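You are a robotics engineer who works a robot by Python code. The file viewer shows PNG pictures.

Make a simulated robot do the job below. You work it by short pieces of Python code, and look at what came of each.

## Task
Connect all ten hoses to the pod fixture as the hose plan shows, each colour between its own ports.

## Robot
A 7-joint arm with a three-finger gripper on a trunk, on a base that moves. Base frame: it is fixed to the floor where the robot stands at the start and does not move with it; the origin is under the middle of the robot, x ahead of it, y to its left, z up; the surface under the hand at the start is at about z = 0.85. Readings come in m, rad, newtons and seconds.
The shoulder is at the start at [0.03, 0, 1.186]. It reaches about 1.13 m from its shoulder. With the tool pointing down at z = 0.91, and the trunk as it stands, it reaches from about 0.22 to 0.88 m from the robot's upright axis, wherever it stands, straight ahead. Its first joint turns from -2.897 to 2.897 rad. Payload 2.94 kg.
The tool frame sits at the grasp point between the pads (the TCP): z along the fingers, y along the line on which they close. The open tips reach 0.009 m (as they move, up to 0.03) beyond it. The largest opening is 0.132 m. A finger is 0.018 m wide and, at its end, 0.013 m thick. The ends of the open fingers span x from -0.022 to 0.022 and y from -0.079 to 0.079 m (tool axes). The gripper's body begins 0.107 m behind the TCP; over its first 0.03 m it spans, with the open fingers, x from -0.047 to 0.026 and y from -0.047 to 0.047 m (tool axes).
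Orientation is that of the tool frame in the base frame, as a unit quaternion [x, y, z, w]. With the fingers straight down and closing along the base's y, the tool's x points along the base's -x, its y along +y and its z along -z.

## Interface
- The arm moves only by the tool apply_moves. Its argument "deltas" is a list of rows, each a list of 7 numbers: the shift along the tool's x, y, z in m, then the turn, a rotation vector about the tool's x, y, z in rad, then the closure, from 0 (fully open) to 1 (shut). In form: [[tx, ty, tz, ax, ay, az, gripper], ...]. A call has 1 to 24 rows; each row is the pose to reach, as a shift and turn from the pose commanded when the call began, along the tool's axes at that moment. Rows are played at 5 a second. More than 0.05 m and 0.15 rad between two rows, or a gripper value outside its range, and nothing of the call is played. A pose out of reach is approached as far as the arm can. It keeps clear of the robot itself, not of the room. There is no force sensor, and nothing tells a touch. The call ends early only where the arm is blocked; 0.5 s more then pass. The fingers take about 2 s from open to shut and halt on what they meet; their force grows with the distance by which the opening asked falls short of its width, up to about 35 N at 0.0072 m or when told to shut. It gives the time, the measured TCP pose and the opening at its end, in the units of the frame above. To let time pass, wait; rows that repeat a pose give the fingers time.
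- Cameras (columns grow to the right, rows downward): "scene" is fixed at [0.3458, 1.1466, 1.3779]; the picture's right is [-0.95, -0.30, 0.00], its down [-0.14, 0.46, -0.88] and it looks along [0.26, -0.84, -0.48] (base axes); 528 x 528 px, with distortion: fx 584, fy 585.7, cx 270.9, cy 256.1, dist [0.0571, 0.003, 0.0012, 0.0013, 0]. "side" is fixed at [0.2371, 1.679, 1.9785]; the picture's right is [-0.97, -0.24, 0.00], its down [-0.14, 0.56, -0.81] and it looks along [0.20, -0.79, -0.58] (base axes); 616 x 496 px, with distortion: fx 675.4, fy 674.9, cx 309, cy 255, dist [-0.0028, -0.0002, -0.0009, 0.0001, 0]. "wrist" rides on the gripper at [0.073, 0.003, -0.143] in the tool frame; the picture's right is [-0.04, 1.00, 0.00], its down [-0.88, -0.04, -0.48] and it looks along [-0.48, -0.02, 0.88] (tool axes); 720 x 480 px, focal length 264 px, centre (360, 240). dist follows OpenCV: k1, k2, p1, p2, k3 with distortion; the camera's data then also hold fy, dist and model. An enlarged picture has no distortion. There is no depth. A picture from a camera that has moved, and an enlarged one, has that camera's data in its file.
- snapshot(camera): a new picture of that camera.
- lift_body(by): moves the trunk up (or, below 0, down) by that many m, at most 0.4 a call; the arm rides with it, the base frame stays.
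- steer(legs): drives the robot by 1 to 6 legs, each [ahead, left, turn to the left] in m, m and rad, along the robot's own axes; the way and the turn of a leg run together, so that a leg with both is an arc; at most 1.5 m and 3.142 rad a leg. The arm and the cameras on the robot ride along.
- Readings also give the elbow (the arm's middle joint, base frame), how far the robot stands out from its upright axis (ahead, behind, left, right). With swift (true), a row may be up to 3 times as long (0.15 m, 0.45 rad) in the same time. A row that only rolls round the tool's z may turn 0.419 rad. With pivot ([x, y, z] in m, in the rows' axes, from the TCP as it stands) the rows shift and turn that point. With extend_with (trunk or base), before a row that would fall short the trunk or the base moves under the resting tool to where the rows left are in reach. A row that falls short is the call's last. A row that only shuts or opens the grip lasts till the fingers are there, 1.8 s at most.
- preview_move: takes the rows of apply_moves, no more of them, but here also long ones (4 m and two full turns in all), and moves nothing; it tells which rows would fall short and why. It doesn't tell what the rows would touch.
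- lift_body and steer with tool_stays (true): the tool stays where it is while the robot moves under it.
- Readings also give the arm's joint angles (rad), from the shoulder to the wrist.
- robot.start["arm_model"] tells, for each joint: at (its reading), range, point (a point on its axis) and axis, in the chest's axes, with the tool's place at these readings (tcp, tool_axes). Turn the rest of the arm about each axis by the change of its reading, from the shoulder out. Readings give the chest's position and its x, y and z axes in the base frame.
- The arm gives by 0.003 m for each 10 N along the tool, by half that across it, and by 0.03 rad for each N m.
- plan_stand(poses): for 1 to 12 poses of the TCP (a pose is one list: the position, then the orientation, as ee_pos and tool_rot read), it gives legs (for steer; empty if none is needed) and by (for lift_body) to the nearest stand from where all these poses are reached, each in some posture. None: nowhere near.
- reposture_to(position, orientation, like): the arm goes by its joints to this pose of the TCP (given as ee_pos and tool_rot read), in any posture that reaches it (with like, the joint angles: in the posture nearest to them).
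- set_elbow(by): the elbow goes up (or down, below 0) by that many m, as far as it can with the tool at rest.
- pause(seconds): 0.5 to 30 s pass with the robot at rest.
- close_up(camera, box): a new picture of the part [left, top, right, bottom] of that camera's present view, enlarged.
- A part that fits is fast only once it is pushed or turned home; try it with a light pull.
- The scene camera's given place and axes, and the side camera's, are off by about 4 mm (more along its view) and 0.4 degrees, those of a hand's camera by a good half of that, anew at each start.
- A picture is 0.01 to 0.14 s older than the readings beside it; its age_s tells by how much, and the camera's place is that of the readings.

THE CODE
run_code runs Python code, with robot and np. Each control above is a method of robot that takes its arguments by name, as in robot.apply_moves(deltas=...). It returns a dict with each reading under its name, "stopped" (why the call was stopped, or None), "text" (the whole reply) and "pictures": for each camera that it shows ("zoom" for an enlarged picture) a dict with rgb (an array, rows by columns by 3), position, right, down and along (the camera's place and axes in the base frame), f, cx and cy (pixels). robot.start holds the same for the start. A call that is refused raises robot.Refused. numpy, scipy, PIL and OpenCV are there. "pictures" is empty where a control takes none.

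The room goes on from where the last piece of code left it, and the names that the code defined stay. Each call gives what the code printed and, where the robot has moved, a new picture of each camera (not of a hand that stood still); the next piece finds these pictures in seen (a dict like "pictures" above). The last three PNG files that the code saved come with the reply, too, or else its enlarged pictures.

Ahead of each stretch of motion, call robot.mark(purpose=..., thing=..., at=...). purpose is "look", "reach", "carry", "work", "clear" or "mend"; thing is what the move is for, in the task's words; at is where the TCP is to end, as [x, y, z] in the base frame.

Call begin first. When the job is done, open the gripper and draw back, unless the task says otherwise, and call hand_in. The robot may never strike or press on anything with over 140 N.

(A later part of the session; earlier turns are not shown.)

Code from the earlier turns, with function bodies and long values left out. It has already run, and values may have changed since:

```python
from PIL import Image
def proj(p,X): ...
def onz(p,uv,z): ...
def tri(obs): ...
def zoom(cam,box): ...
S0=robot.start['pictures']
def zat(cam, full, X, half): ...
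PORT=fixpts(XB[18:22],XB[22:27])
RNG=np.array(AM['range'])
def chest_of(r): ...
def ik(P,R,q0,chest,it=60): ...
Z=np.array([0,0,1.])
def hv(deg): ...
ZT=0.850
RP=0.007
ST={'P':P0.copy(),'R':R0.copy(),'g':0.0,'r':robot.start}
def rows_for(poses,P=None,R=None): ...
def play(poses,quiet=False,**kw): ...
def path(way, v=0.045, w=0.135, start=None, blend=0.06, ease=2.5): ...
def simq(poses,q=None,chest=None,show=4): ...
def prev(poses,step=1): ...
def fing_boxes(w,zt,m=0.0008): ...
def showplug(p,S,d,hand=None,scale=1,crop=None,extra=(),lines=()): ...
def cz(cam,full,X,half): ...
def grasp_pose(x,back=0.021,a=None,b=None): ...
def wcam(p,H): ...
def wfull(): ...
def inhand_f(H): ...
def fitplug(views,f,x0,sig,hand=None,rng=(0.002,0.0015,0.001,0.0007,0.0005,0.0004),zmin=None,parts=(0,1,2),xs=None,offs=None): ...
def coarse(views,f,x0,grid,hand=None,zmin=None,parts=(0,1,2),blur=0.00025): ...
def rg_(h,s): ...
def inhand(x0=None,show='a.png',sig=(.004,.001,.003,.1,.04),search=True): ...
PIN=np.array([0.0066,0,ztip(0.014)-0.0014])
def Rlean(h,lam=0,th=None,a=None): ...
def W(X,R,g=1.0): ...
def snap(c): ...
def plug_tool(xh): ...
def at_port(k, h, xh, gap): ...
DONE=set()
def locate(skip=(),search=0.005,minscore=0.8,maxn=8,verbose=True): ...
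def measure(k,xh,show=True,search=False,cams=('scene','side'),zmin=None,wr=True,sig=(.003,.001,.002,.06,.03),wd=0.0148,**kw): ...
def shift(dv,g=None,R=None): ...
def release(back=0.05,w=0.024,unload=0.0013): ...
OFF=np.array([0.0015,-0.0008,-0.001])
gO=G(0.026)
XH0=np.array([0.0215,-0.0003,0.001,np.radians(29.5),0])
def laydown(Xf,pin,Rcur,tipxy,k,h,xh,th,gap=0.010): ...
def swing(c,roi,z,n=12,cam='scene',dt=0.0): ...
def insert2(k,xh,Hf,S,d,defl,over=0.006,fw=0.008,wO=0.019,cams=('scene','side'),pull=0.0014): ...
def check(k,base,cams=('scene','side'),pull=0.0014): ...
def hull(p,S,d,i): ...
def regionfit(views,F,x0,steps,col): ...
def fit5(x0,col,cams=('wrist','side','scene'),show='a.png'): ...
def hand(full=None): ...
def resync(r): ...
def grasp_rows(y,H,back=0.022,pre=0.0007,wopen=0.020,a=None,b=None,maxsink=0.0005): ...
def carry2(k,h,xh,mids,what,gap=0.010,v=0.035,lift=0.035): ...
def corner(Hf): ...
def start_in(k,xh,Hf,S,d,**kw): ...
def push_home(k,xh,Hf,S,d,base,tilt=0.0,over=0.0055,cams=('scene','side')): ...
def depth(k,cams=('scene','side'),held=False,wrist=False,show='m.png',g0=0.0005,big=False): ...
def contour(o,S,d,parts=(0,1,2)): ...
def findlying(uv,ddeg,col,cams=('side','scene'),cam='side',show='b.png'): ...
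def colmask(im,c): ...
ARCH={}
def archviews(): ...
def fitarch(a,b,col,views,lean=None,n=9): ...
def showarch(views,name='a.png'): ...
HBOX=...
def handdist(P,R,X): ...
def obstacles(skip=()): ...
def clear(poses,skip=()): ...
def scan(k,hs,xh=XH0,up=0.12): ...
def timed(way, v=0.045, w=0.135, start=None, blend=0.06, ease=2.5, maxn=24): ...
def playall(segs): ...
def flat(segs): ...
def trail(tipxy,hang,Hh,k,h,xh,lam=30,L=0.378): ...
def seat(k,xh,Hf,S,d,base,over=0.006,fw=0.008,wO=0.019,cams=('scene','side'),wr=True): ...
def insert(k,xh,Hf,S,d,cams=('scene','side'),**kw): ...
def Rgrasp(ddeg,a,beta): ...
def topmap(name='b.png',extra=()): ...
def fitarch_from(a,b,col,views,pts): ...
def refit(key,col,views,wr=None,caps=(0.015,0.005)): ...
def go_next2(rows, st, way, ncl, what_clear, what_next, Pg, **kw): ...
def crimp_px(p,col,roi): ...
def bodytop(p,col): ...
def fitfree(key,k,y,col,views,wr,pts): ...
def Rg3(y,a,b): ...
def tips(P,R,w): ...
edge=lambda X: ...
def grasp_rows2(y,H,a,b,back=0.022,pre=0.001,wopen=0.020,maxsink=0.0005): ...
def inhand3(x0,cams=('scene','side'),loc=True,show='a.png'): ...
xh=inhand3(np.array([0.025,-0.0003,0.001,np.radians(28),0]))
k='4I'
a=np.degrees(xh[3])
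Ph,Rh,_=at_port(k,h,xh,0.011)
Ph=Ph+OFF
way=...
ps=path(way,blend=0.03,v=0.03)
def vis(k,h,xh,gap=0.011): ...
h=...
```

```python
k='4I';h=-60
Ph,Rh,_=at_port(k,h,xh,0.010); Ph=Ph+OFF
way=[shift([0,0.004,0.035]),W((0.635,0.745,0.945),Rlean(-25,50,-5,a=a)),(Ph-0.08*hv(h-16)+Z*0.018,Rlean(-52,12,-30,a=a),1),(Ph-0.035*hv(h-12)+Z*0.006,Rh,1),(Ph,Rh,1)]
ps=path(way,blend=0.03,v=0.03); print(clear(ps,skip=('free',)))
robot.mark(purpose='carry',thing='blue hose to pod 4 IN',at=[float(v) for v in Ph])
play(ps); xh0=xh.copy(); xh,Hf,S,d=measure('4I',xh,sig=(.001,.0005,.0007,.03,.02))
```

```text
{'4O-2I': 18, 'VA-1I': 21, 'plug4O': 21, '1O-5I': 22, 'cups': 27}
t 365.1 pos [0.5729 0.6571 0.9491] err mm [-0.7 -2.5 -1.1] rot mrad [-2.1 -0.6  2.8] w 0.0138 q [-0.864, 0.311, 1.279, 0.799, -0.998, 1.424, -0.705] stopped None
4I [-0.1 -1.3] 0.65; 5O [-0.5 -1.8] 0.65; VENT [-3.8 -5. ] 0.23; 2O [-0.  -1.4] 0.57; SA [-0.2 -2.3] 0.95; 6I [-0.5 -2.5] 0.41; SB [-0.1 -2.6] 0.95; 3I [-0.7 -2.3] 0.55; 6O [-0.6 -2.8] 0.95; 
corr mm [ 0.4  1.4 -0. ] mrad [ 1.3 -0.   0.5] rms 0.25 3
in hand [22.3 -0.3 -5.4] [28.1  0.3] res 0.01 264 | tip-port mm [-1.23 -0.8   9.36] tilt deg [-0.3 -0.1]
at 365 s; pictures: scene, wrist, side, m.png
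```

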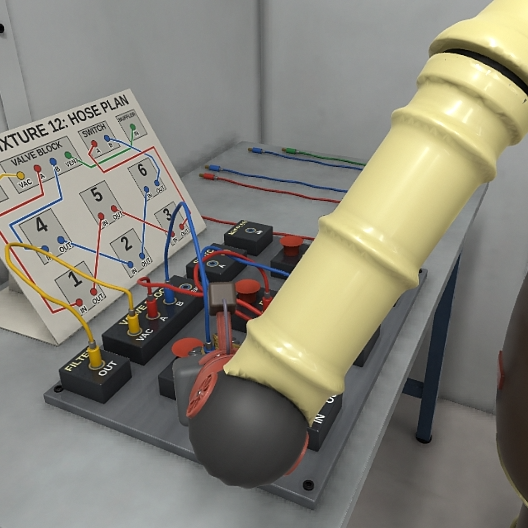

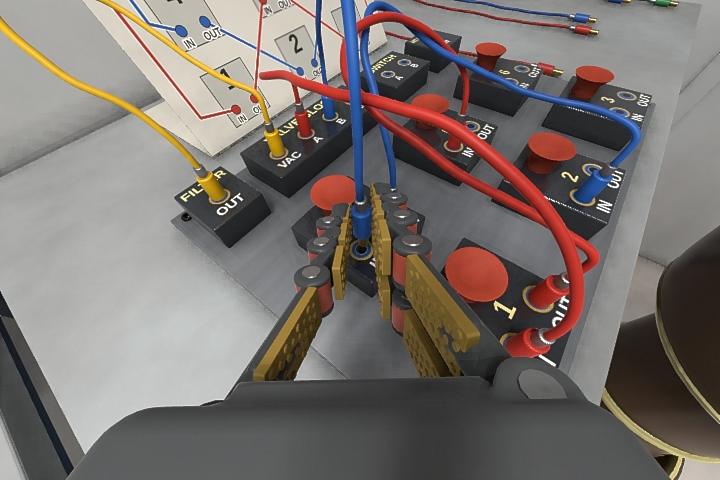

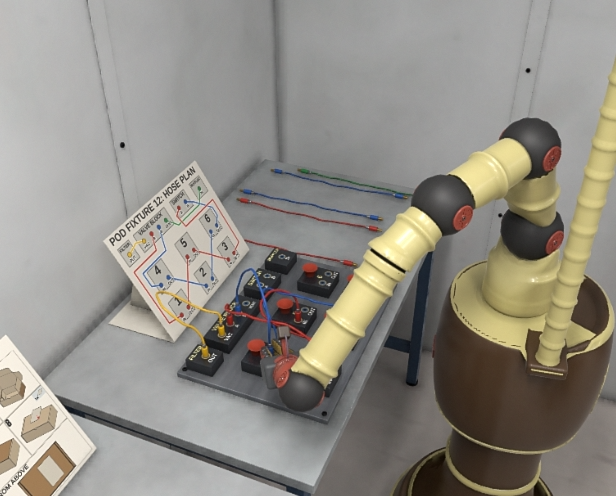

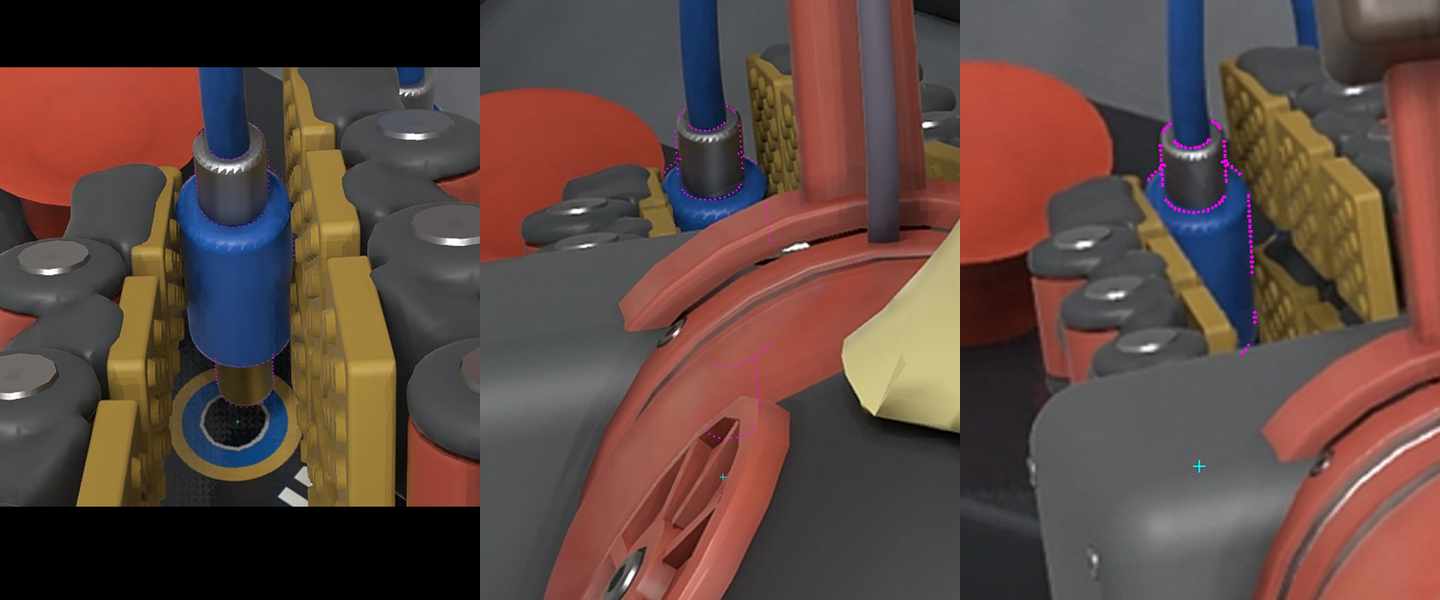

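```python
xh,Hf,S,d=measure('4I',xh,sig=(.001,.0005,.0007,.03,.02),minscore=0.6,show=False)
insert('4I',xh,Hf,S,d,fw=0.002)
```

```text
4I [-0.1 -1.3] 0.65; 5O [-0.5 -1.8] 0.65; VENT [-3.8 -5. ] 0.23; 2O [-0.  -1.4] 0.57; SA [-0.2 -2.3] 0.95; 6I [-0.5 -2.5] 0.41; SB [-0.1 -2.6] 0.94; 3I [-0.7 -2.3] 0.55; 6O [-0.6 -2.8] 0.95; 
corr mm [0.1 1.3 0.1] mrad [ 1.7 -0.2  1.3] rms 0.3 5
in hand [22.3 -0.3 -5.4] [28.2  0.3] res 0.00 266 | tip-port mm [-1.45 -0.93  9.41] tilt deg [-0.3 -0.2]
t 366.7 pos [0.5746 0.6599 0.9364] err mm [-0.1 -0.5  1.1] rot mrad [ 0.3  1.4 -3.6] w 0.0138 q [-0.862, 0.325, 1.34, 0.712, -0.995, 1.428, -0.71] stopped None

corr mm [ 1.2 -0.   0. ] mrad [ 0.8 -0.7  1.7] rms 0.24 3
in hand [21.9 -0.3 -5.8] [28.2  0.2] res 0.06 239 | tip-port mm [ 0.02  0.85 -3.83] tilt deg [-0.   0.2]
corner minus shoulder mm -4.4

corr mm [0.1 0.1 0.1] mrad [1.5 0.  0.4] rms 0.17 4
in hand [22.5 -0.3 -5.3] [27.8  0.5] res 0.01 240 | tip-port mm [-0.23  0.64 -8.53] tilt deg [-0.4  0.2]
stage 1: arm gives 3.1 mm, corner 2.5 mm
t 371.1 pos [0.5757 0.6584 0.9332] err mm [ 0.  -0.3  6.5] rot mrad [-7.3  0.6 -4.6] w 0.0138 q [-0.859, 0.344, 1.342, 0.693, -0.998, 1.435, -0.714] stopped None

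corr mm [ 0.4  0.1 -0.2] mrad [ 1.6 -0.7  1.5] rms 0.25 3
4I shoulder gap mm -0.06 at [-0.   0.1] tilt [ 0.  -0.5] res 0.05 156
pressed: arm gives 6.8 mm, finger corner 3.7 mm
t 371.7 pos [0.576  0.6581 0.9334] err mm [ 0.3 -0.6 -1.7] rot mrad [-0.9  8.3 -3.2] w 0.0138 q [-0.859, 0.33, 1.346, 0.703, -0.993, 1.428, -0.717] stopped None

corr mm [ 0.8  0.4 -0.5] mrad [ 0.8 -0.6  0.9] rms 0.18 3
4I shoulder gap mm 1.28 at [0.1 0.3] tilt [ 0.4 -1.9] res 0.08 156
pulled: arm gives 1.5 mm, hand rose 0.1 mm
at 372 s; pictures: scene, wrist, side, m.png
```

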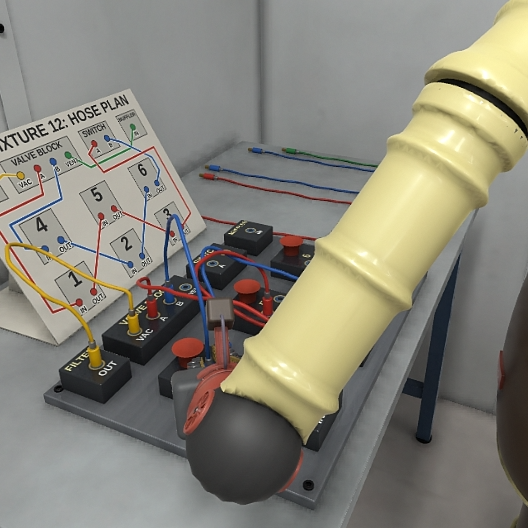

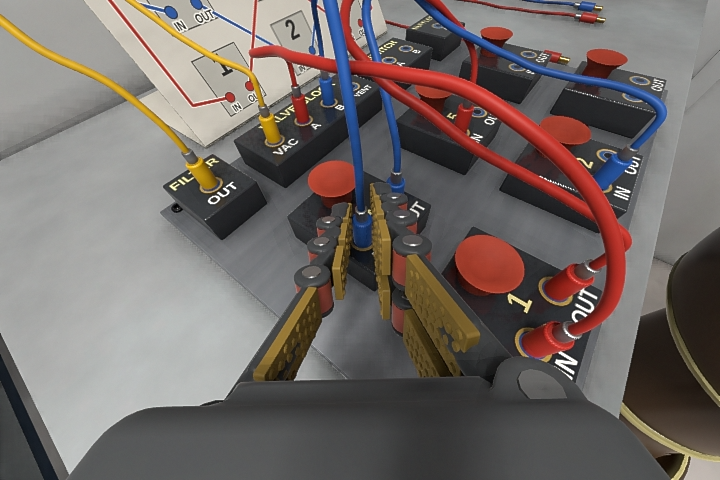

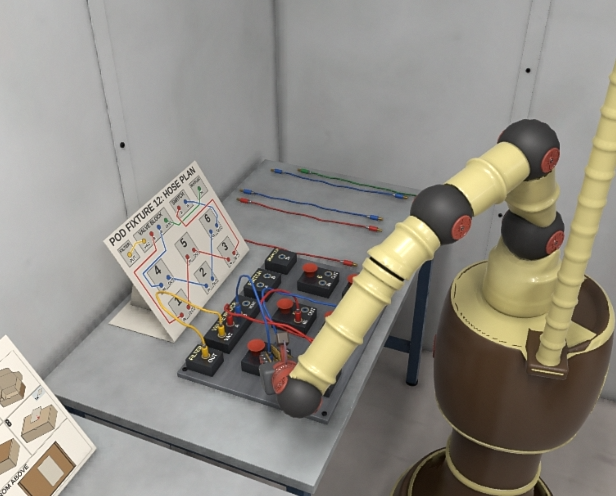

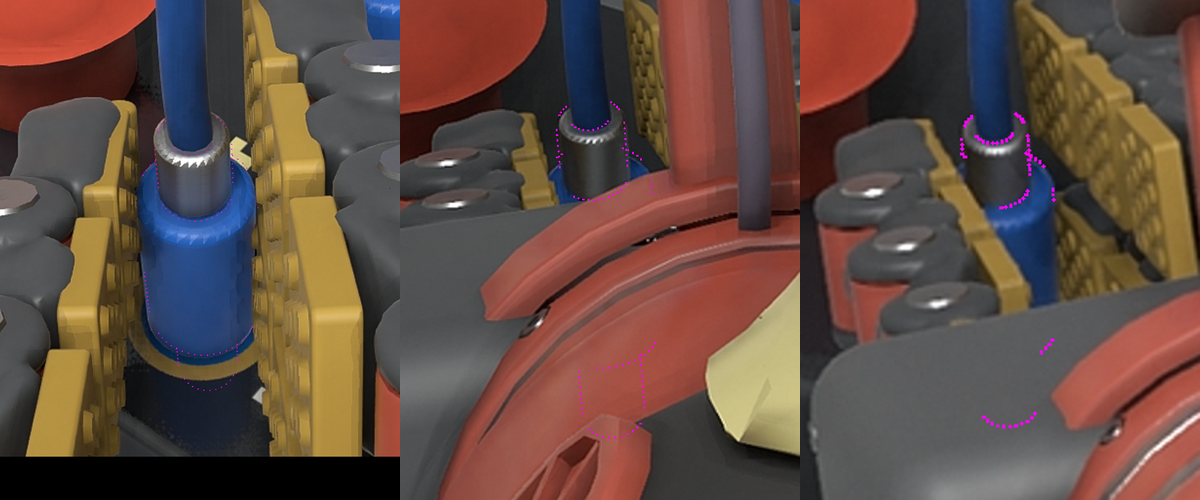

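```python
DONE.add('4I'); ARCH.pop('free')
def prev2(poses,step=None,quiet=False):
    step=step or int(np.ceil(len(poses)/24)); ps=poses[::-1][::step][::-1]
    rows=np.array(rows_for(ps)); last=np.zeros(3)
    for r_ in rows:
        v=r_[3:6].copy(); n=np.linalg.norm(v)
        if n>1e-6:
            c=[v/n*(n+2*np.pi*j) for j in(-2,-1,0,1)]; v=min(c,key=lambda u:np.linalg.norm(u-last))
        r_[3:6]=v; last=v
    t=robot.preview_move(deltas=rows.tolist())['text']
    if not quiet: print(t)
    return t
yR=findlying((349,263),171,'red'); print(RNG.T)
Pg,Rg=grasp_pose(yR[:3],0.022)
rows,st,wb=release(unload=ST['pull'],back=0.06,w=0.021)
way=[wb,W((0.535,0.735,1.06),Rlean(-75,25),gO),W((0.55,0.66,1.20),Rlean(-125,65),gO),W((0.53,0.45,1.22),Rlean(-205,88),gO),W((0.51,0.27,1.13),Rlean(-295,92),gO),(Pg-0.12*Rg[:,2],Rg,gO),(Pg-0.04*Rg[:,2],Rg,gO)]
ps=path(way,start=st); print(len(ps)); simq(ps,show=4); prev2(ps)
```

```text
plug [0.4965 0.1711] 170.4 table dz 0.1 mm, incline -0.2 deg res 0.00 158
[[-2.8623 -1.4661 -0.4538  0.0349 -2.8623 -2.0071 -3.002 ]
 [ 2.8623  2.0595  1.6581  2.5656  2.8623  2.0071  3.002 ]]
50
0 [0.5719 0.6653 0.9383] [-0.87  0.33  1.34  0.7  -0.99  1.43 -0.72] 
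4 [0.5374 0.7349 1.0337] [-0.9   0.2   1.22  0.68 -0.67  1.51 -0.82] 
8 [0.5365 0.7275 1.1217] [-0.75 -0.01  1.19  0.7  -0.34  1.5  -0.75] 
12 [0.5476 0.6831 1.1943] [-0.55 -0.26  1.24  0.77 -0.07  1.41 -0.58] 
16 [0.5466 0.6198 1.2304] [-0.41 -0.55  1.34  0.92 -0.    1.27 -0.26] 
20 [0.5361 0.5413 1.2377] [-0.35 -0.82  1.43  1.08 -0.14  1.15  0.22] 
24 [0.5257 0.4629 1.2447] [-0.29 -1.    1.49  1.19 -0.32  1.11  0.75] 
28 [0.521  0.4004 1.219 ] [-0.25 -0.94  1.54  1.14 -0.49  1.24  1.28] 
32 [0.5173 0.3405 1.188 ] [-0.16 -0.76  1.56  1.   -0.54  1.39  1.71] 
36 [0.5144 0.2812 1.1561] [-0.01 -0.52  1.55  0.84 -0.5   1.53  2.07] 
40 [0.5379 0.2429 1.0889] [ 0.1  -0.19  1.5   0.62 -0.44  1.6   2.51] 
44 [0.5637 0.2066 1.0185] [ 0.22  0.16  1.4   0.43 -0.33  1.65  2.93] 
45 [0.5701 0.1975 1.0009] [ 0.27  0.17  1.4   0.43 -0.28  1.61  2.93] ERR 0.031
46 [0.5711 0.1891 0.9796] [ 0.32  0.19  1.4   0.43 -0.24  1.61  2.93] ERR 0.056
47 [0.5534 0.1831 0.9458] [ 0.34  0.24  1.4   0.43 -0.23  1.61  2.93] ERR 0.063
48 [0.5393 0.18   0.9232] [ 0.35  0.27  1.4   0.43 -0.23  1.61  2.93] ERR 0.067
49 [0.5345 0.179  0.9157] [ 0.36  0.28  1.4   0.43 -0.24  1.61  2.93] ERR 0.068
would fall short: row 16, 17 (row 16: joint 4, 7 at its end (1 is at the shoulder); short by 0.014 m and 0.175 rad; another posture of the arm reaches the last pose; with extend_with the robot looks for a place from which the rows are in reach)
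at 372 s; pictures: scene, wrist, side, b.png
```

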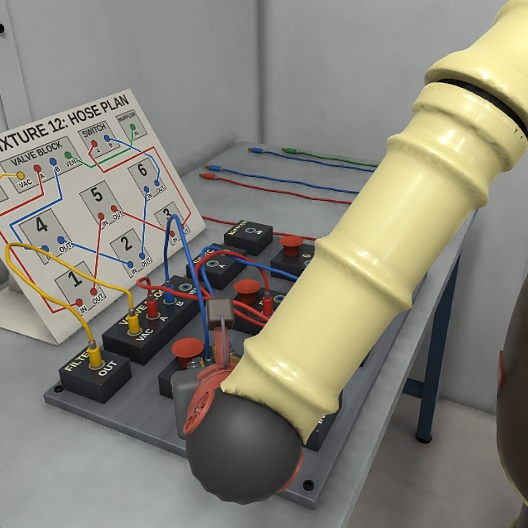

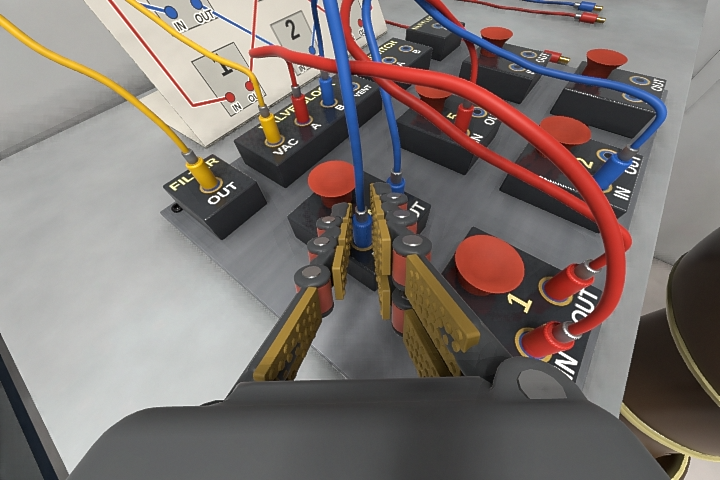

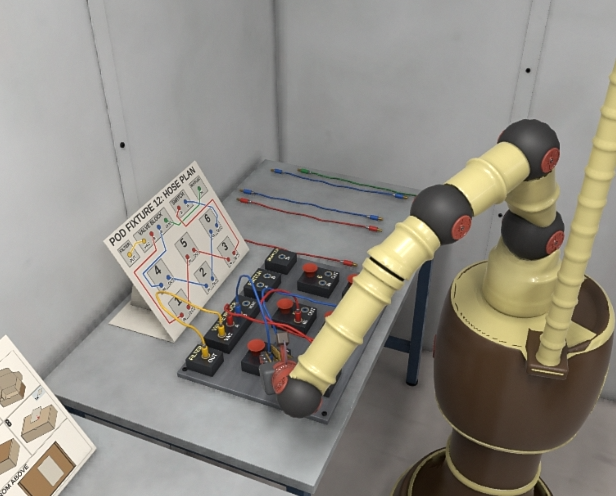

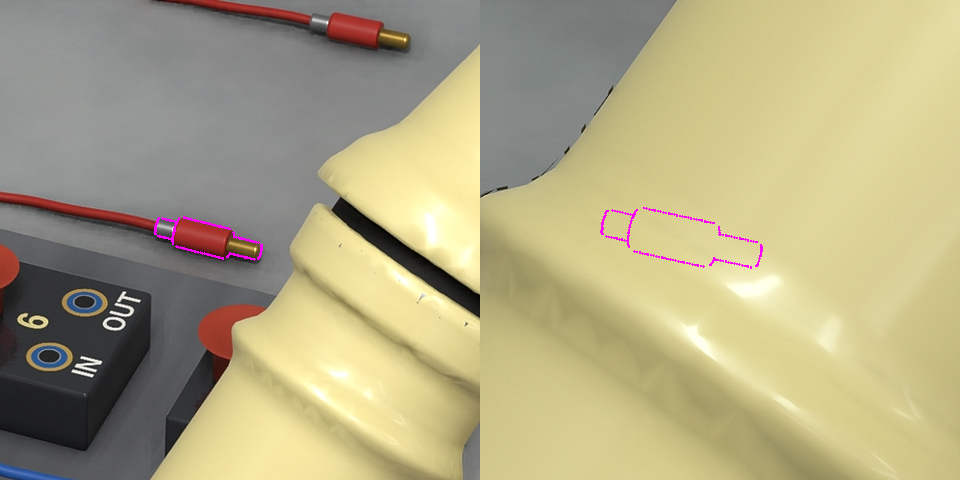

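```python
ch=chest_of(ST['r']); print(ch[0],{k:v for k,v in ST['r'].items() if 'stand' in k or 'reach' in k or 'out' in k or 'base' in k})
way1=[wb,W((0.535,0.735,1.06),Rlean(-75,25),gO),W((0.55,0.66,1.19),Rlean(-120,62),gO),W((0.54,0.47,1.20),Rlean(-195,88),gO)]
ps1=path(way1,start=st); q=simq(ps1,show=8)
for dy in(0.12,0.18):
    ch2=(ch[0]+[0,dy,0],ch[1]); print('dy',dy)
    q2=q.copy()
    for t in np.linspace(0,1,6): q2,_=ik(ps1[-1][0],ps1[-1][1],q2,(ch[0]+[0,dy*t,0],ch[1]))
    way2=[W((0.52,0.29,1.12),Rlean(-290,92),gO),(Pg-0.12*Rg[:,2],Rg,gO),(Pg-0.04*Rg[:,2],Rg,gO),(Pg,Rg,gO)]
    ps2=path(way2,start=ps1[-1]); simq(ps2,q=q2,chest=ch2,show=6)
scan('5O',[20,30,40,50,60,80,100,115])
```

```text
[0.0352 0.4051 1.1858] {"joints allow a turn about the tool's z of": [3.84, -2.443], 'stands out': [0.577, 0.271, 0.521, 0.27]}
0 [0.5719 0.6651 0.9382] [-0.87  0.33  1.34  0.7  -0.99  1.43 -0.72] 
8 [0.5368 0.7274 1.1194] [-0.75  0.    1.19  0.7  -0.34  1.5  -0.77] 
16 [0.548  0.6157 1.2186] [-0.41 -0.54  1.34  0.92 -0.01  1.27 -0.31] 
24 [0.5343 0.4753 1.2257] [-0.27 -1.02  1.51  1.22 -0.27  1.02  0.61] 
25 [0.5339 0.4716 1.2259] [-0.27 -1.03  1.52  1.23 -0.28  1.02  0.63] 
dy 0.12
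0 [0.5337 0.4688 1.2246] [ 0.06 -1.07  1.51  1.27 -0.13  0.95  0.28] 
6 [0.5287 0.3903 1.1883] [ 0.05 -0.93  1.59  1.14 -0.49  1.1   1.16] 
12 [0.5234 0.3063 1.1492] [ 0.17 -0.54  1.57  0.83 -0.56  1.38  1.81] 
18 [0.5504 0.2415 1.0621] [ 0.3   0.02  1.44  0.48 -0.49  1.55  2.46] 
24 [0.5556 0.1837 0.9494] [ 0.46  0.47  1.27  0.26 -0.34  1.6   2.99] 
27 [0.5135 0.1743 0.882 ] [ 0.5   0.45  1.39  0.29 -0.36  1.47  3.  ] 
dy 0.18
0 [0.5337 0.4688 1.2246] [ 0.23 -1.03  1.5   1.25 -0.03  0.93  0.07] 
6 [0.5287 0.3903 1.1883] [ 0.2  -0.9   1.58  1.12 -0.45  1.03  1.01] 
12 [0.5234 0.3063 1.1492] [ 0.28 -0.48  1.56  0.79 -0.57  1.32  1.71] 
18 [0.5504 0.2415 1.0621] [ 0.39  0.11  1.38  0.43 -0.52  1.53  2.38] 
24 [0.5556 0.1837 0.9494] [ 0.53  0.59  1.16  0.2  -0.37  1.62  2.91] 
27 [0.5135 0.1743 0.882 ] [ 0.57  0.57  1.28  0.23 -0.39  1.49  2.92] 
5O 20 seat {'cups': 7, 'plug5I': 8, '4O-2I': 14, '1O-5I': 14} | from above {'cups': 7, 'plug5I': 8, '4O-2I': 14, '1O-5I': 14}
5O 30 seat {'plug5I': 12, 'cups': 16, '1O-5I': 17, '4O-2I': 25} | from above {'plug5I': 12, '4O-2I': 16, 'cups': 16, '1O-5I': 17}
5O 40 seat {'plug5I': 16, 'cups': 19, '1O-5I': 22, '4O-2I': 34} | from above {'plug5I': 16, '4O-2I': 16, 'cups': 19, '1O-5I': 22}
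5O 50 seat {'cups': 17, 'plug5I': 20, '1O-5I': 26, '4O-2I': 36} | from above {'cups': 17, '4O-2I': 18, 'plug5I': 20, '1O-5I': 26}
5O 60 seat {'cups': 13, 'plug5I': 23, '1O-5I': 29, '4O-2I': 38} | from above {'cups': 13, '4O-2I': 21, 'plug5I': 23, '1O-5I': 29}
5O 80 seat {'cups': 6, 'plug5I': 26, '1O-5I': 32} | from above {'cups': 6, 'plug5I': 26, '4O-2I': 28, '1O-5I': 32}
5O 100 seat {'cups': 5, 'plug5I': 24, '1O-5I': 30} | from above {'cups': 5, 'plug5I': 24, '1O-5I': 29, '4O-2I': 33}
5O 115 seat {'cups': 3, 'plug5I': 19, '1O-5I': 25} | from above {'cups': 3, 'plug5I': 19, '1O-5I': 22, '4O-2I': 27}
at 372 s; pictures: none, as the robot has not moved
```

```python
pa,pb=snap('scene'),snap('side')
print('top right',tri([(pa,(133.5,89.5)),(pb,(195.5,161))]),'bottom right',tri([(pa,(206.5,228)),(pb,(250,253.5))]),onz(pa,(206.5,228),0.852),onz(pb,(250,253.5),0.852))
print('top left',onz(pb,(97,231),1.09),'bottom left',onz(pb,(175,341),0.852),'back left',onz(pb,(109,319),0.852))
print('hose',[onz(pb,uv,0.853) for uv in((340,261),(300,253),(270,246.5),(246,242))])
z1=zoom('side',[180,150,290,270]); z2=zoom('scene',[110,80,270,250]); Image.fromarray(np.hstack([z1['rgb'][:490],z2['rgb'][:490]])).save('a.png')
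yF=np.array([0.928,0.105,np.radians(-9)])
for a_ in(30,35):
    Pg,Rg=grasp_pose(yF,0.022,a_)
    way=[wb,W((0.535,0.735,1.06),Rlean(-75,25),gO),W((0.56,0.66,1.19),Rlean(-110,58),gO),W((0.63,0.36,1.20),Rlean(-160,80),gO),W((0.76,0.08,1.06),Rlean(-189,85),gO),(Pg-0.10*Rg[:,2],Rg,gO),(Pg,Rg,gO)]
    ps=path(way,start=st); simq(ps,show=8); prev2(ps)
```

```text
top right (array([0.9346, 0.1448, 1.1108]), [0.0026882482872997468, 0.0026882482872995217]) bottom right (array([0.7669, 0.2203, 0.8785]), [0.0012844346772206499, 0.0012844346772205252]) [0.7885 0.1696 0.852 ] [0.7805 0.1864 0.852 ]
top left [1.0481 0.5014 1.09  ] bottom left [0.8444 0.5811 0.852 ] back left [1.0392 0.5454 0.852 ]
hose [array([0.5212, 0.1617, 0.853 ]), array([0.641 , 0.1509, 0.853 ]), array([0.7342, 0.1401, 0.853 ]), array([0.8095, 0.1348, 0.853 ])]
0 [0.5719 0.6651 0.9382] [-0.87  0.33  1.34  0.7  -0.99  1.43 -0.72] 
8 [0.5418 0.7224 1.1282] [-0.73 -0.01  1.18  0.7  -0.33  1.51 -0.81] 
16 [0.5985 0.4965 1.2217] [-0.13 -0.5   1.32  0.9   0.07  1.25 -0.63] 
24 [0.7069 0.1858 1.1392] [ 0.39 -0.2   1.36  0.7   0.2   0.93 -0.52] 
32 [0.8926 0.0974 0.9115] [ 0.46  0.81  0.96  0.2   0.51  0.78 -0.53] 
34 [0.911  0.1016 0.882 ] [ 0.44  0.93  0.87  0.17  0.5   0.77 -0.51] 
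every row is in reach
0 [0.5719 0.6651 0.9382] [-0.87  0.33  1.34  0.7  -0.99  1.43 -0.72] 
8 [0.5418 0.7225 1.128 ] [-0.73 -0.01  1.18  0.7  -0.33  1.51 -0.81] 
16 [0.5984 0.4972 1.2217] [-0.13 -0.5   1.32  0.9   0.07  1.25 -0.63] 
24 [0.7065 0.1868 1.1397] [ 0.39 -0.21  1.36  0.7   0.2   0.93 -0.52] 
32 [0.888  0.0987 0.9092] [ 0.46  0.72  1.08  0.22  0.62  0.67 -0.63] 
34 [0.9089 0.1021 0.8813] [ 0.45  0.85  0.99  0.18  0.61  0.66 -0.61] 
every row is in reach
at 372 s; pictures: scene, wrist, side, a.png
```

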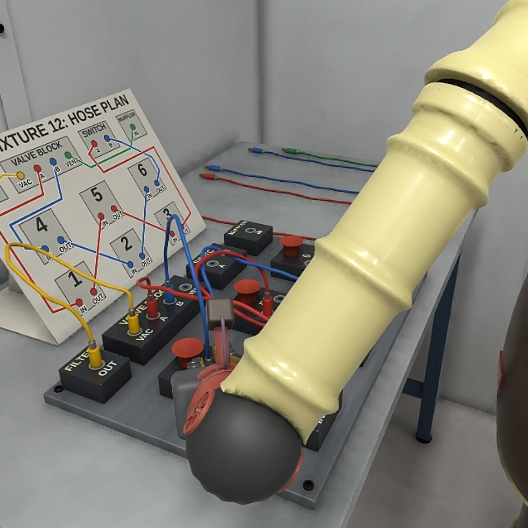

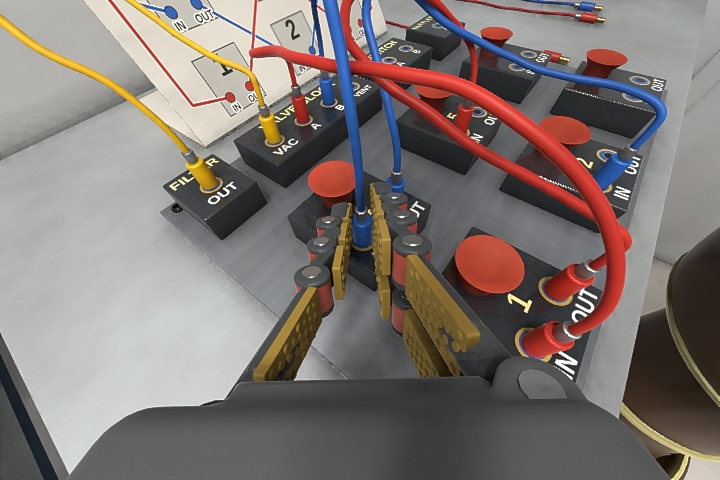

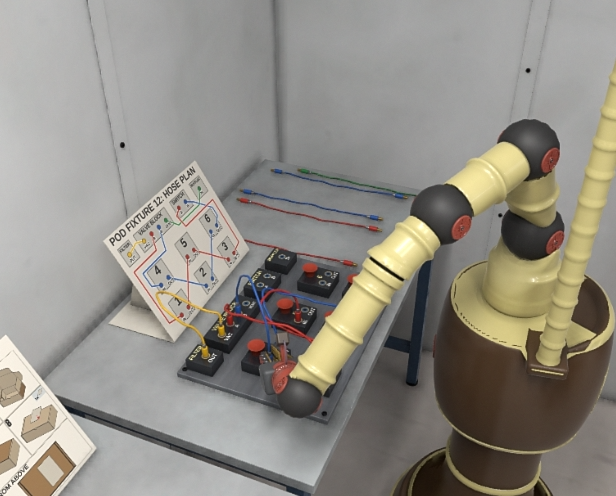

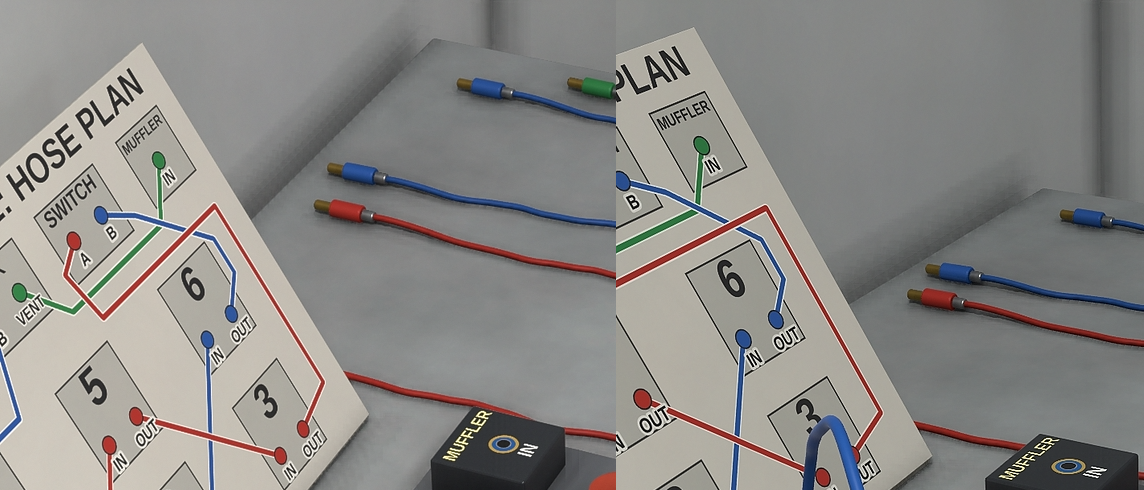

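```python
yF=np.array([0.928,0.113,np.radians(-8)]); Pg,Rg=grasp_pose(yF,0.022,30,15)
way=[wb,W((0.54,0.735,1.06),Rlean(-75,25),gO),W((0.55,0.66,1.20),Rlean(-110,58),gO),W((0.61,0.36,1.20),Rlean(-160,80),gO),W((0.74,0.09,1.08),Rlean(-187,86),gO),(Pg-0.13*Rg[:,2]-np.array([0,0.015,0]),Rg,gO)]
ARCH['VB-4I']=np.array([[0.583,0.642,0.94],[0.59,0.64,1.0],[0.62,0.60,1.06],[0.66,0.55,1.08],[0.70,0.51,1.03],[0.708,0.495,0.96]])
ps=path(way,start=st); print(clear(ps[2:],skip=('4I',)))
go_next2(rows,st,way,2,'blue hose at pod 4 IN','red hose',Pg)
depth('4I')
```

```text
{'VA-1I': 27, '1O-5I': 31}
t 375.1 pos [0.5353 0.7546 1.0781] err mm [0.5 0.  0.7] rot mrad [-1.2  4.2 -2.9] w 0.0266 q [-0.855, 0.162, 1.147, 0.663, -0.492, 1.545, -0.866] stopped None
t 378.7 pos [0.5972 0.415  1.2264] err mm [-0.4  0.2  0. ] rot mrad [ 0.3 -1.7 -0.9] w 0.0257 q [0.038, -0.592, 1.295, 1.042, 0.138, 1.14, -0.586] stopped None
t 383.2 pos [0.8433 0.0738 0.9899] err mm [ 0.7 -0.1 -0.7] rot mrad [4.7 3.1 0.6] w 0.0257 q [0.524, 0.525, 1.084, 0.332, 0.557, 0.852, -0.611] stopped None
4I shoulder gap mm 0.08 at [0.  0.1] tilt [-0.7 -0.4] res 0.01 179
at 383 s; pictures: scene, wrist, side, m.png
```

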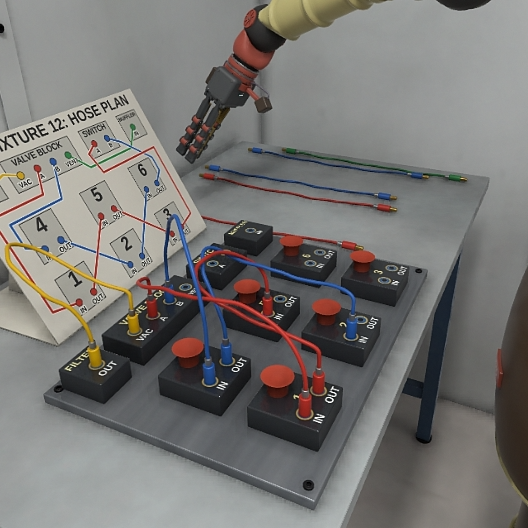

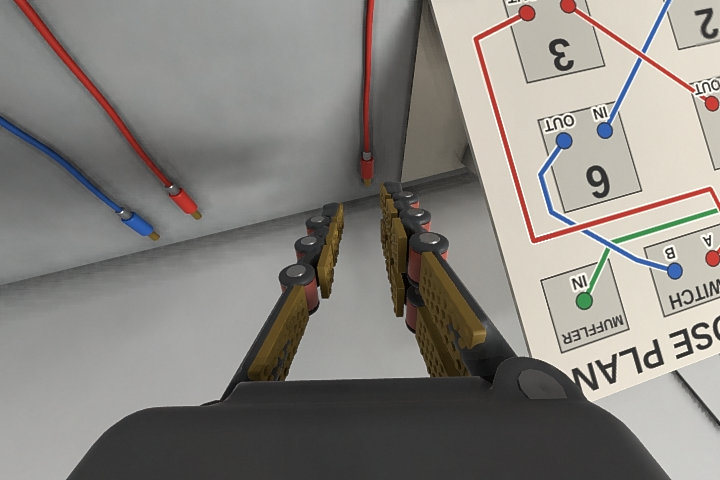

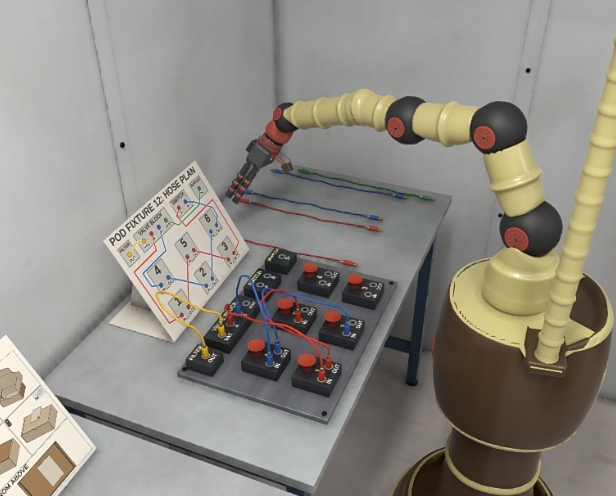

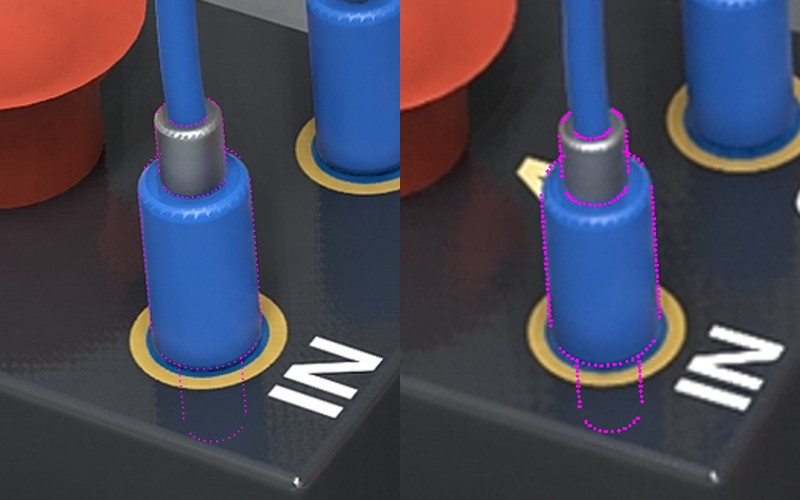

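```python
f,H=wfull(); X=onz(f,(367,166),ZT+RP); print(X,[onz(f,uv,0.852) for uv in((401,180),(410,90),(421,2))])
yR,H=fit5(np.array([X[0],X[1],np.radians(-8)]),'red',cams=('wrist',))
print('other far plugs',onz(f,(182,200),ZT+RP),onz(f,(138,224),ZT+RP))
V_=archviews(); ARCH.pop('VB-4I'); fitarch_from('VB','4I','blue',V_,[(0.705,0.51,1.0),(0.68,0.55,1.06),(0.645,0.59,1.08),(0.61,0.625,1.05),(0.587,0.64,0.99)]); showarch(V_,'b.png'); print(ARCH['VB-4I'][::6])
```

```text
[0.924  0.1051 0.857 ] [array([0.9721, 0.1455, 0.852 ]), array([0.857 , 0.1591, 0.852 ]), array([0.7952, 0.1681, 0.852 ])]
plug [0.9251 0.1049] -8.2 table dz 0.4 mm, incline -0.1 deg res 0.00 162
other far plugs [ 0.8842 -0.0847  0.857 ] [ 0.8943 -0.141   0.857 ]
VB 4I cost 25 top [0.6399 0.5765 1.0729] xmax [0.7082 0.4949 0.9335]
[[0.7082 0.4949 0.9335]
 [0.7047 0.5007 0.968 ]
 [0.6958 0.5121 1.0034]
 [0.6821 0.526  1.0359]
 [0.6624 0.5475 1.0615]
 [0.6399 0.5765 1.0729]
 [0.619  0.6075 1.0641]
 [0.6007 0.6306 1.0395]
 [0.5874 0.6413 1.0046]
 [0.5831 0.643  0.9645]]
at 383 s; pictures: a.png, b.png
```

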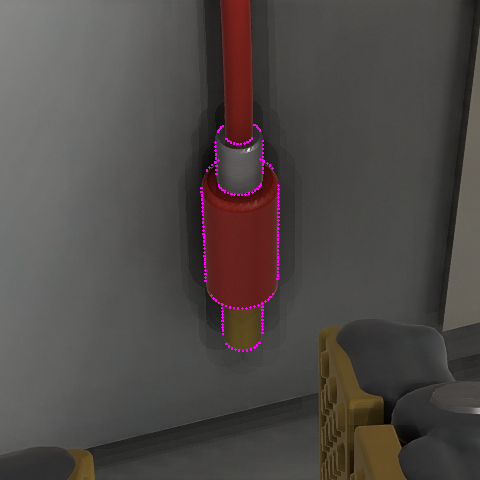

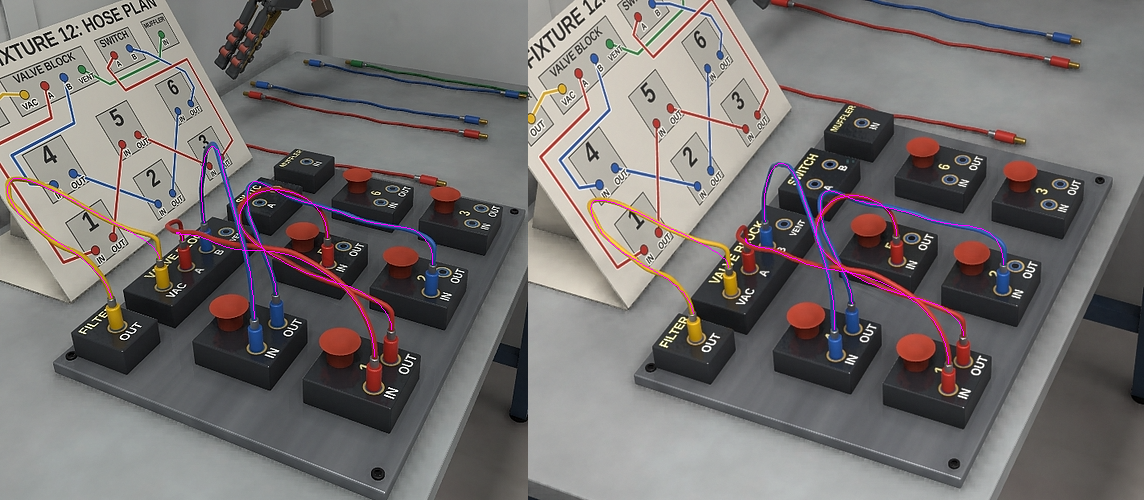

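```python
Pg,Rg=grasp_pose(yR[:3],0.022,30,13.5)
Bd=np.array([[0.787+(0.935-0.787)*t,0.169+(0.148-0.169)*t,0.852+(1.11-0.852)*t] for t in np.linspace(0,1,30)]+[[x,0.169-(x-0.787)*0.13,0.853] for x in np.linspace(0.79,0.98,20)]+[[0.935+0.045*t,0.148-0.004*t,1.11-0.258*t] for t in np.linspace(0,1,30)])
ps=path([(Pg-0.04*Rg[:,2],Rg,gO)],v=0.035); print(min(handdist(p,r,Bd).min() for p,r,g in ps+[(Pg,Rg,1)]))
play(ps); y,H=fit5(yR,'red',cams=('wrist',))
```

```text
0.016778298502615856
t 384.8 pos [0.8884 0.0953 0.913 ] err mm [ 1.1 -0.8 -2.7] rot mrad [5.  0.2 5.2] w 0.0257 q [0.461, 0.744, 0.984, 0.258, 0.531, 0.773, -0.569] stopped None
plug [0.9253 0.1041] -8.1 table dz 0.1 mm, incline -0.2 deg res 0.00 160
at 385 s; pictures: scene, wrist, side, a.png
```

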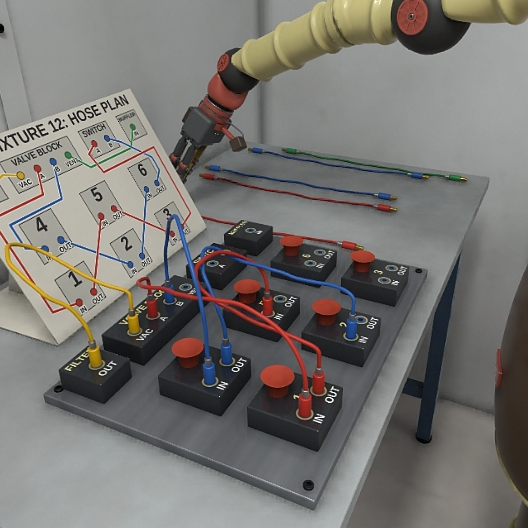

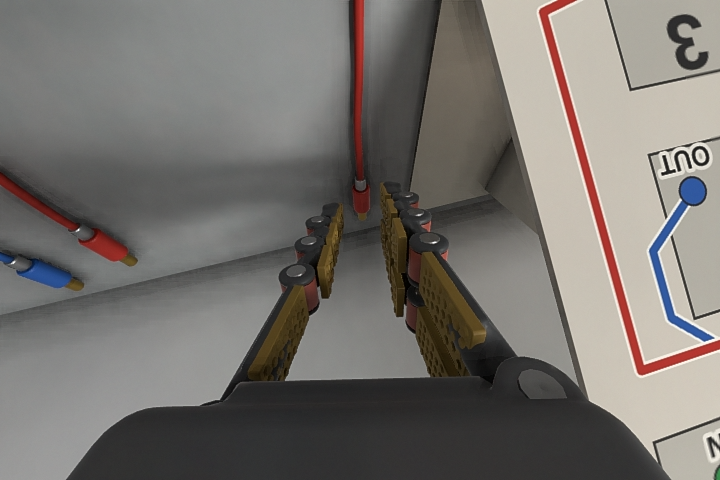

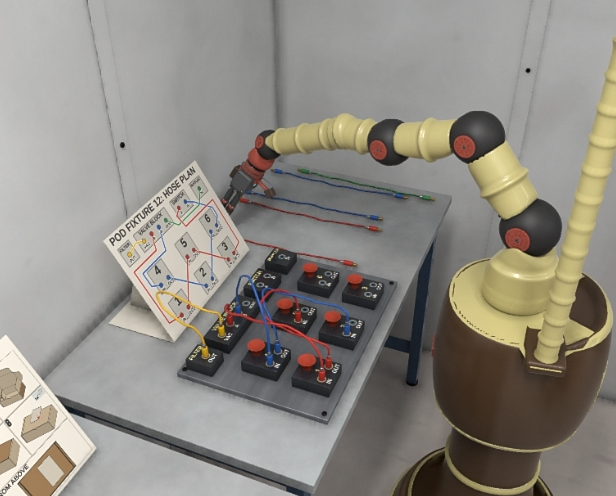

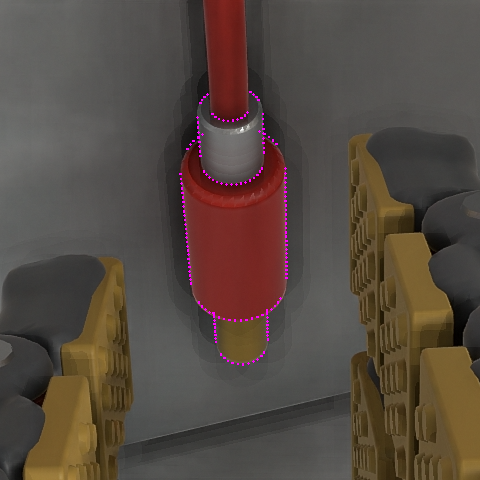

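```python
fit5.ztab=min(fit5.ztab,ZT)
play(grasp_rows(y,H,back=0.022,pre=0.0015)); xh,H,vw=inhand(XH0)
showplug(vw,*inhand_f(H)(xh),hand=(H[0],H[1],0.0148,0.026)).crop((120,0,600,480)).save('a.png')
```

```text
room -1.0 sink -1.0 up 1.4
t 386.9 pos [0.9101 0.0998 0.8844] err mm [ 0.7 -0.6  2.4] rot mrad [ 7.4 -2.3  1.9] w 0.0135 q [0.445, 0.887, 0.885, 0.215, 0.529, 0.763, -0.555] stopped None
in hand mm [22.81 -0.39  2.34] deg [29.4 -0.7] res 0.059 131 sd [0.8 0.  0.6 5.9 2. ]
at 387 s; pictures: scene, wrist, side, a.png
```

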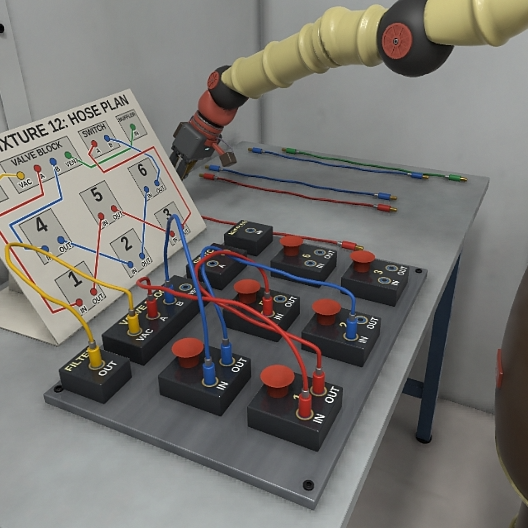

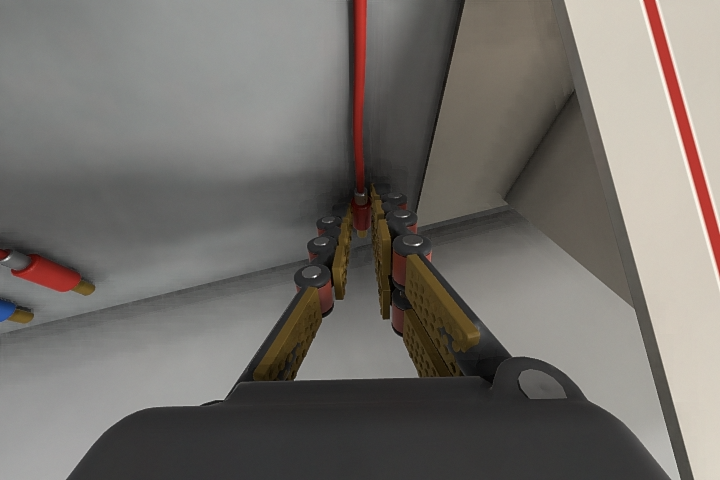

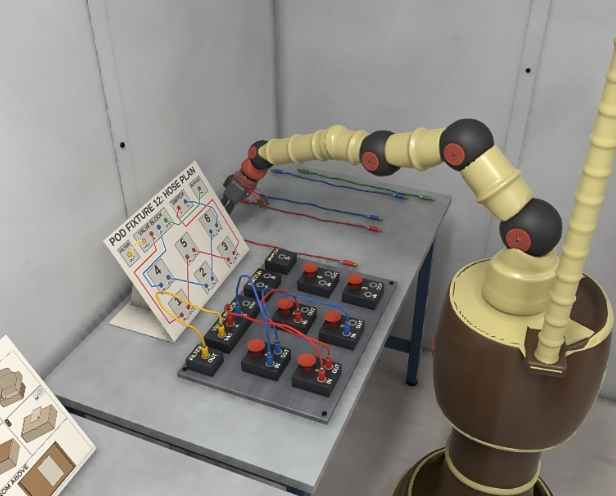

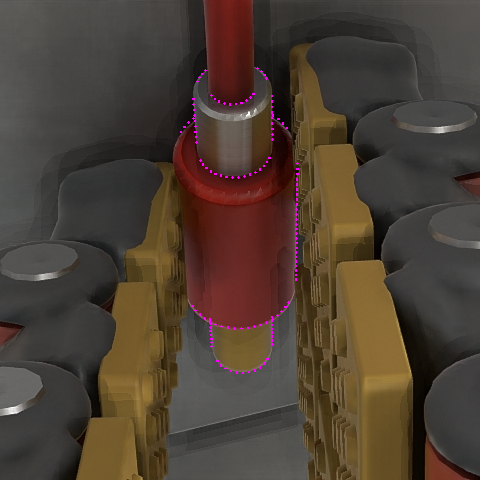

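```python
def hangcurve(P,R,xh,lamb=0.058):
    S,d=plug_tool(xh); S=P+R@S; d=R@d; c=S-0.0365*d; t=-d; th0=np.arccos(-t[2]); u=t*[1,1,0]; u/=np.linalg.norm(u)
    s=np.linspace(0,0.4413,90); th=4*np.arctan(np.tan(th0/4)*np.exp(-s/lamb)); ds=s[1]
    return c+np.cumsum(np.sin(th)*ds)[:,None]*u-np.cumsum(np.cos(th)*ds)[:,None]*Z
a=np.degrees(xh[3]); k='5O'; h=35; al=-88; T=PORT[k]+0.37*hv(al); print(T)
Rh_=Rlean(h,40,al,a=a)
way=[(ST['P']-0.05*ST['R'][:,2]+[0,-0.006,0],ST['R'],1),W((0.78,0.085,1.09),Rlean(168,88,a=a)),W((0.66,0.085,1.23),Rlean(150,85,a=a)),W((0.60,0.08,1.31),Rlean(100,70,80,a=a)),W((0.585,0.10,1.31),Rlean(55,50,-10,a=a)),W((0.565,0.17,1.255),Rh_)]
segs=timed(way,v=0.04,w=0.12,ease=4.5); fl=flat(segs); print([len(s) for s in segs]); simq(fl,show=5); prev2(fl)
print('board',min(handdist(p,r,Bd).min() for p,r,g in fl))
for i in range(14,len(fl),3):
    C=hangcurve(fl[i][0],fl[i][1],xh); print(i,'tip',C[-1],'hose-hand %.3f'%handdist(fl[i][0],fl[i][1],C[8:]).min())
C=hangcurve(fl[-1][0],fl[-1][1],xh); print(C[-1])
```

```text
[0.5656 0.0728 0.897 ]
[19, 19, 19]
0 [0.9072 0.0994 0.8854] [ 0.44  0.89  0.88  0.22  0.52  0.76 -0.55] 
5 [0.839  0.0873 1.0018] [ 0.46  0.44  1.11  0.4   0.38  0.77 -0.48] 
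10 [0.739  0.0866 1.1577] [ 0.46 -0.04  1.21  0.64  0.09  0.87 -0.2 ] 
15 [0.6502 0.0861 1.2658] [ 0.45 -0.23  1.15  0.72 -0.1   1.13  0.23] 
20 [0.6439 0.0847 1.2762] [ 0.43 -0.16  1.09  0.68 -0.17  1.24  0.4 ] 
25 [0.625  0.0804 1.3076] [ 0.41  0.1   0.88  0.53 -0.27  1.63  0.8 ] 
30 [0.6055 0.0768 1.3339] [ 0.46  0.48  0.4   0.56 -0.19  2.    1.18] 
32 [0.6007 0.0769 1.3319] [ 0.53  0.69 -0.05  0.88 -0.03  2.    1.32] ERR 0.010
33 [0.5983 0.0769 1.3309] [ 0.56  0.68 -0.05  0.9   0.04  2.    1.38] ERR 0.016
34 [0.5965 0.077  1.3301] [ 0.58  0.68 -0.05  0.92  0.11  2.    1.44] ERR 0.022
35 [0.5951 0.077  1.3295] [ 0.6   0.68 -0.05  0.93  0.15  2.    1.48] ERR 0.025
36 [0.5943 0.077  1.3292] [ 0.61  0.68 -0.05  0.94  0.18  2.    1.5 ] ERR 0.026
37 [0.5941 0.077  1.3291] [ 0.62  0.68 -0.05  0.94  0.19  2.    1.51] ERR 0.027
38 [0.5938 0.077  1.329 ] [ 0.62  0.68 -0.05  0.94  0.2   2.    1.52] ERR 0.027
39 [0.593  0.077  1.3286] [ 0.63  0.68 -0.05  0.95  0.22  2.    1.54] ERR 0.029
40 [0.5917 0.0771 1.3281] [ 0.65  0.68 -0.05  0.97  0.27  2.    1.58] ERR 0.030
41 [0.5898 0.0771 1.3273] [ 0.67  0.68 -0.05  0.98  0.34  2.    1.63] ERR 0.032
42 [0.5874 0.0771 1.3263] [ 0.71  0.68 -0.05  1.01  0.42  2.    1.7 ] ERR 0.032
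43 [0.585  0.0772 1.3252] [ 0.74  0.68 -0.05  1.04  0.5   2.    1.77] ERR 0.030
44 [0.5826 0.0772 1.3242] [ 0.77  0.69 -0.05  1.06  0.58  2.    1.84] ERR 0.027
45 [0.5801 0.0781 1.3226] [ 0.8   0.69 -0.05  1.09  0.66  2.    1.9 ] ERR 0.020
46 [0.5767 0.0832 1.3174] [ 0.82  0.76 -0.18  1.19  0.73  2.    1.91] ERR 0.004
50 [0.5599 0.1194 1.2836] [ 0.92  0.53 -0.06  1.65  1.03  1.72  1.61] 
55 [0.5444 0.153  1.2522] [0.98 0.42 0.07 1.97 1.37 1.63 1.24] 
56 [0.5439 0.154  1.2513] [0.98 0.41 0.08 1.98 1.38 1.63 1.23] 
would fall short: row 11, 12, 13, 14, 15, 16, 17 (row 11: joint 6 at its end (1 is at the shoulder); short by 0.001 m and 0.087 rad; another posture of the arm reaches the last pose; with extend_with the robot looks for a place from which the rows are in reach)
board 0.019130054891573878
14 tip [0.5727 0.1414 0.8269] hose-hand 0.039
17 tip [0.5717 0.1554 0.8436] hose-hand 0.039
20 tip [0.5725 0.1598 0.8488] hose-hand 0.039
23 tip [0.58   0.1762 0.8702] hose-hand 0.038
26 tip [0.598  0.1888 0.8964] hose-hand 0.038
29 tip [0.6213 0.1901 0.9191] hose-hand 0.038
32 tip [0.6502 0.188  0.9294] hose-hand 0.037
35 tip [0.674  0.1744 0.9361] hose-hand 0.036
38 tip [0.6793 0.1693 0.9374] hose-hand 0.036
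41 tip [0.6931 0.1499 0.9408] hose-hand 0.035
44 tip [0.7038 0.1038 0.9431] hose-hand 0.032
47 tip [0.6933 0.0725 0.9379] hose-hand 0.030
50 tip [0.6555 0.0517 0.9261] hose-hand 0.025
53 tip [0.5951 0.0471 0.9085] hose-hand 0.021
56 tip [0.5721 0.0522 0.9003] hose-hand 0.019
[0.5721 0.0522 0.9003]
at 387 s; pictures: scene, wrist, side
```

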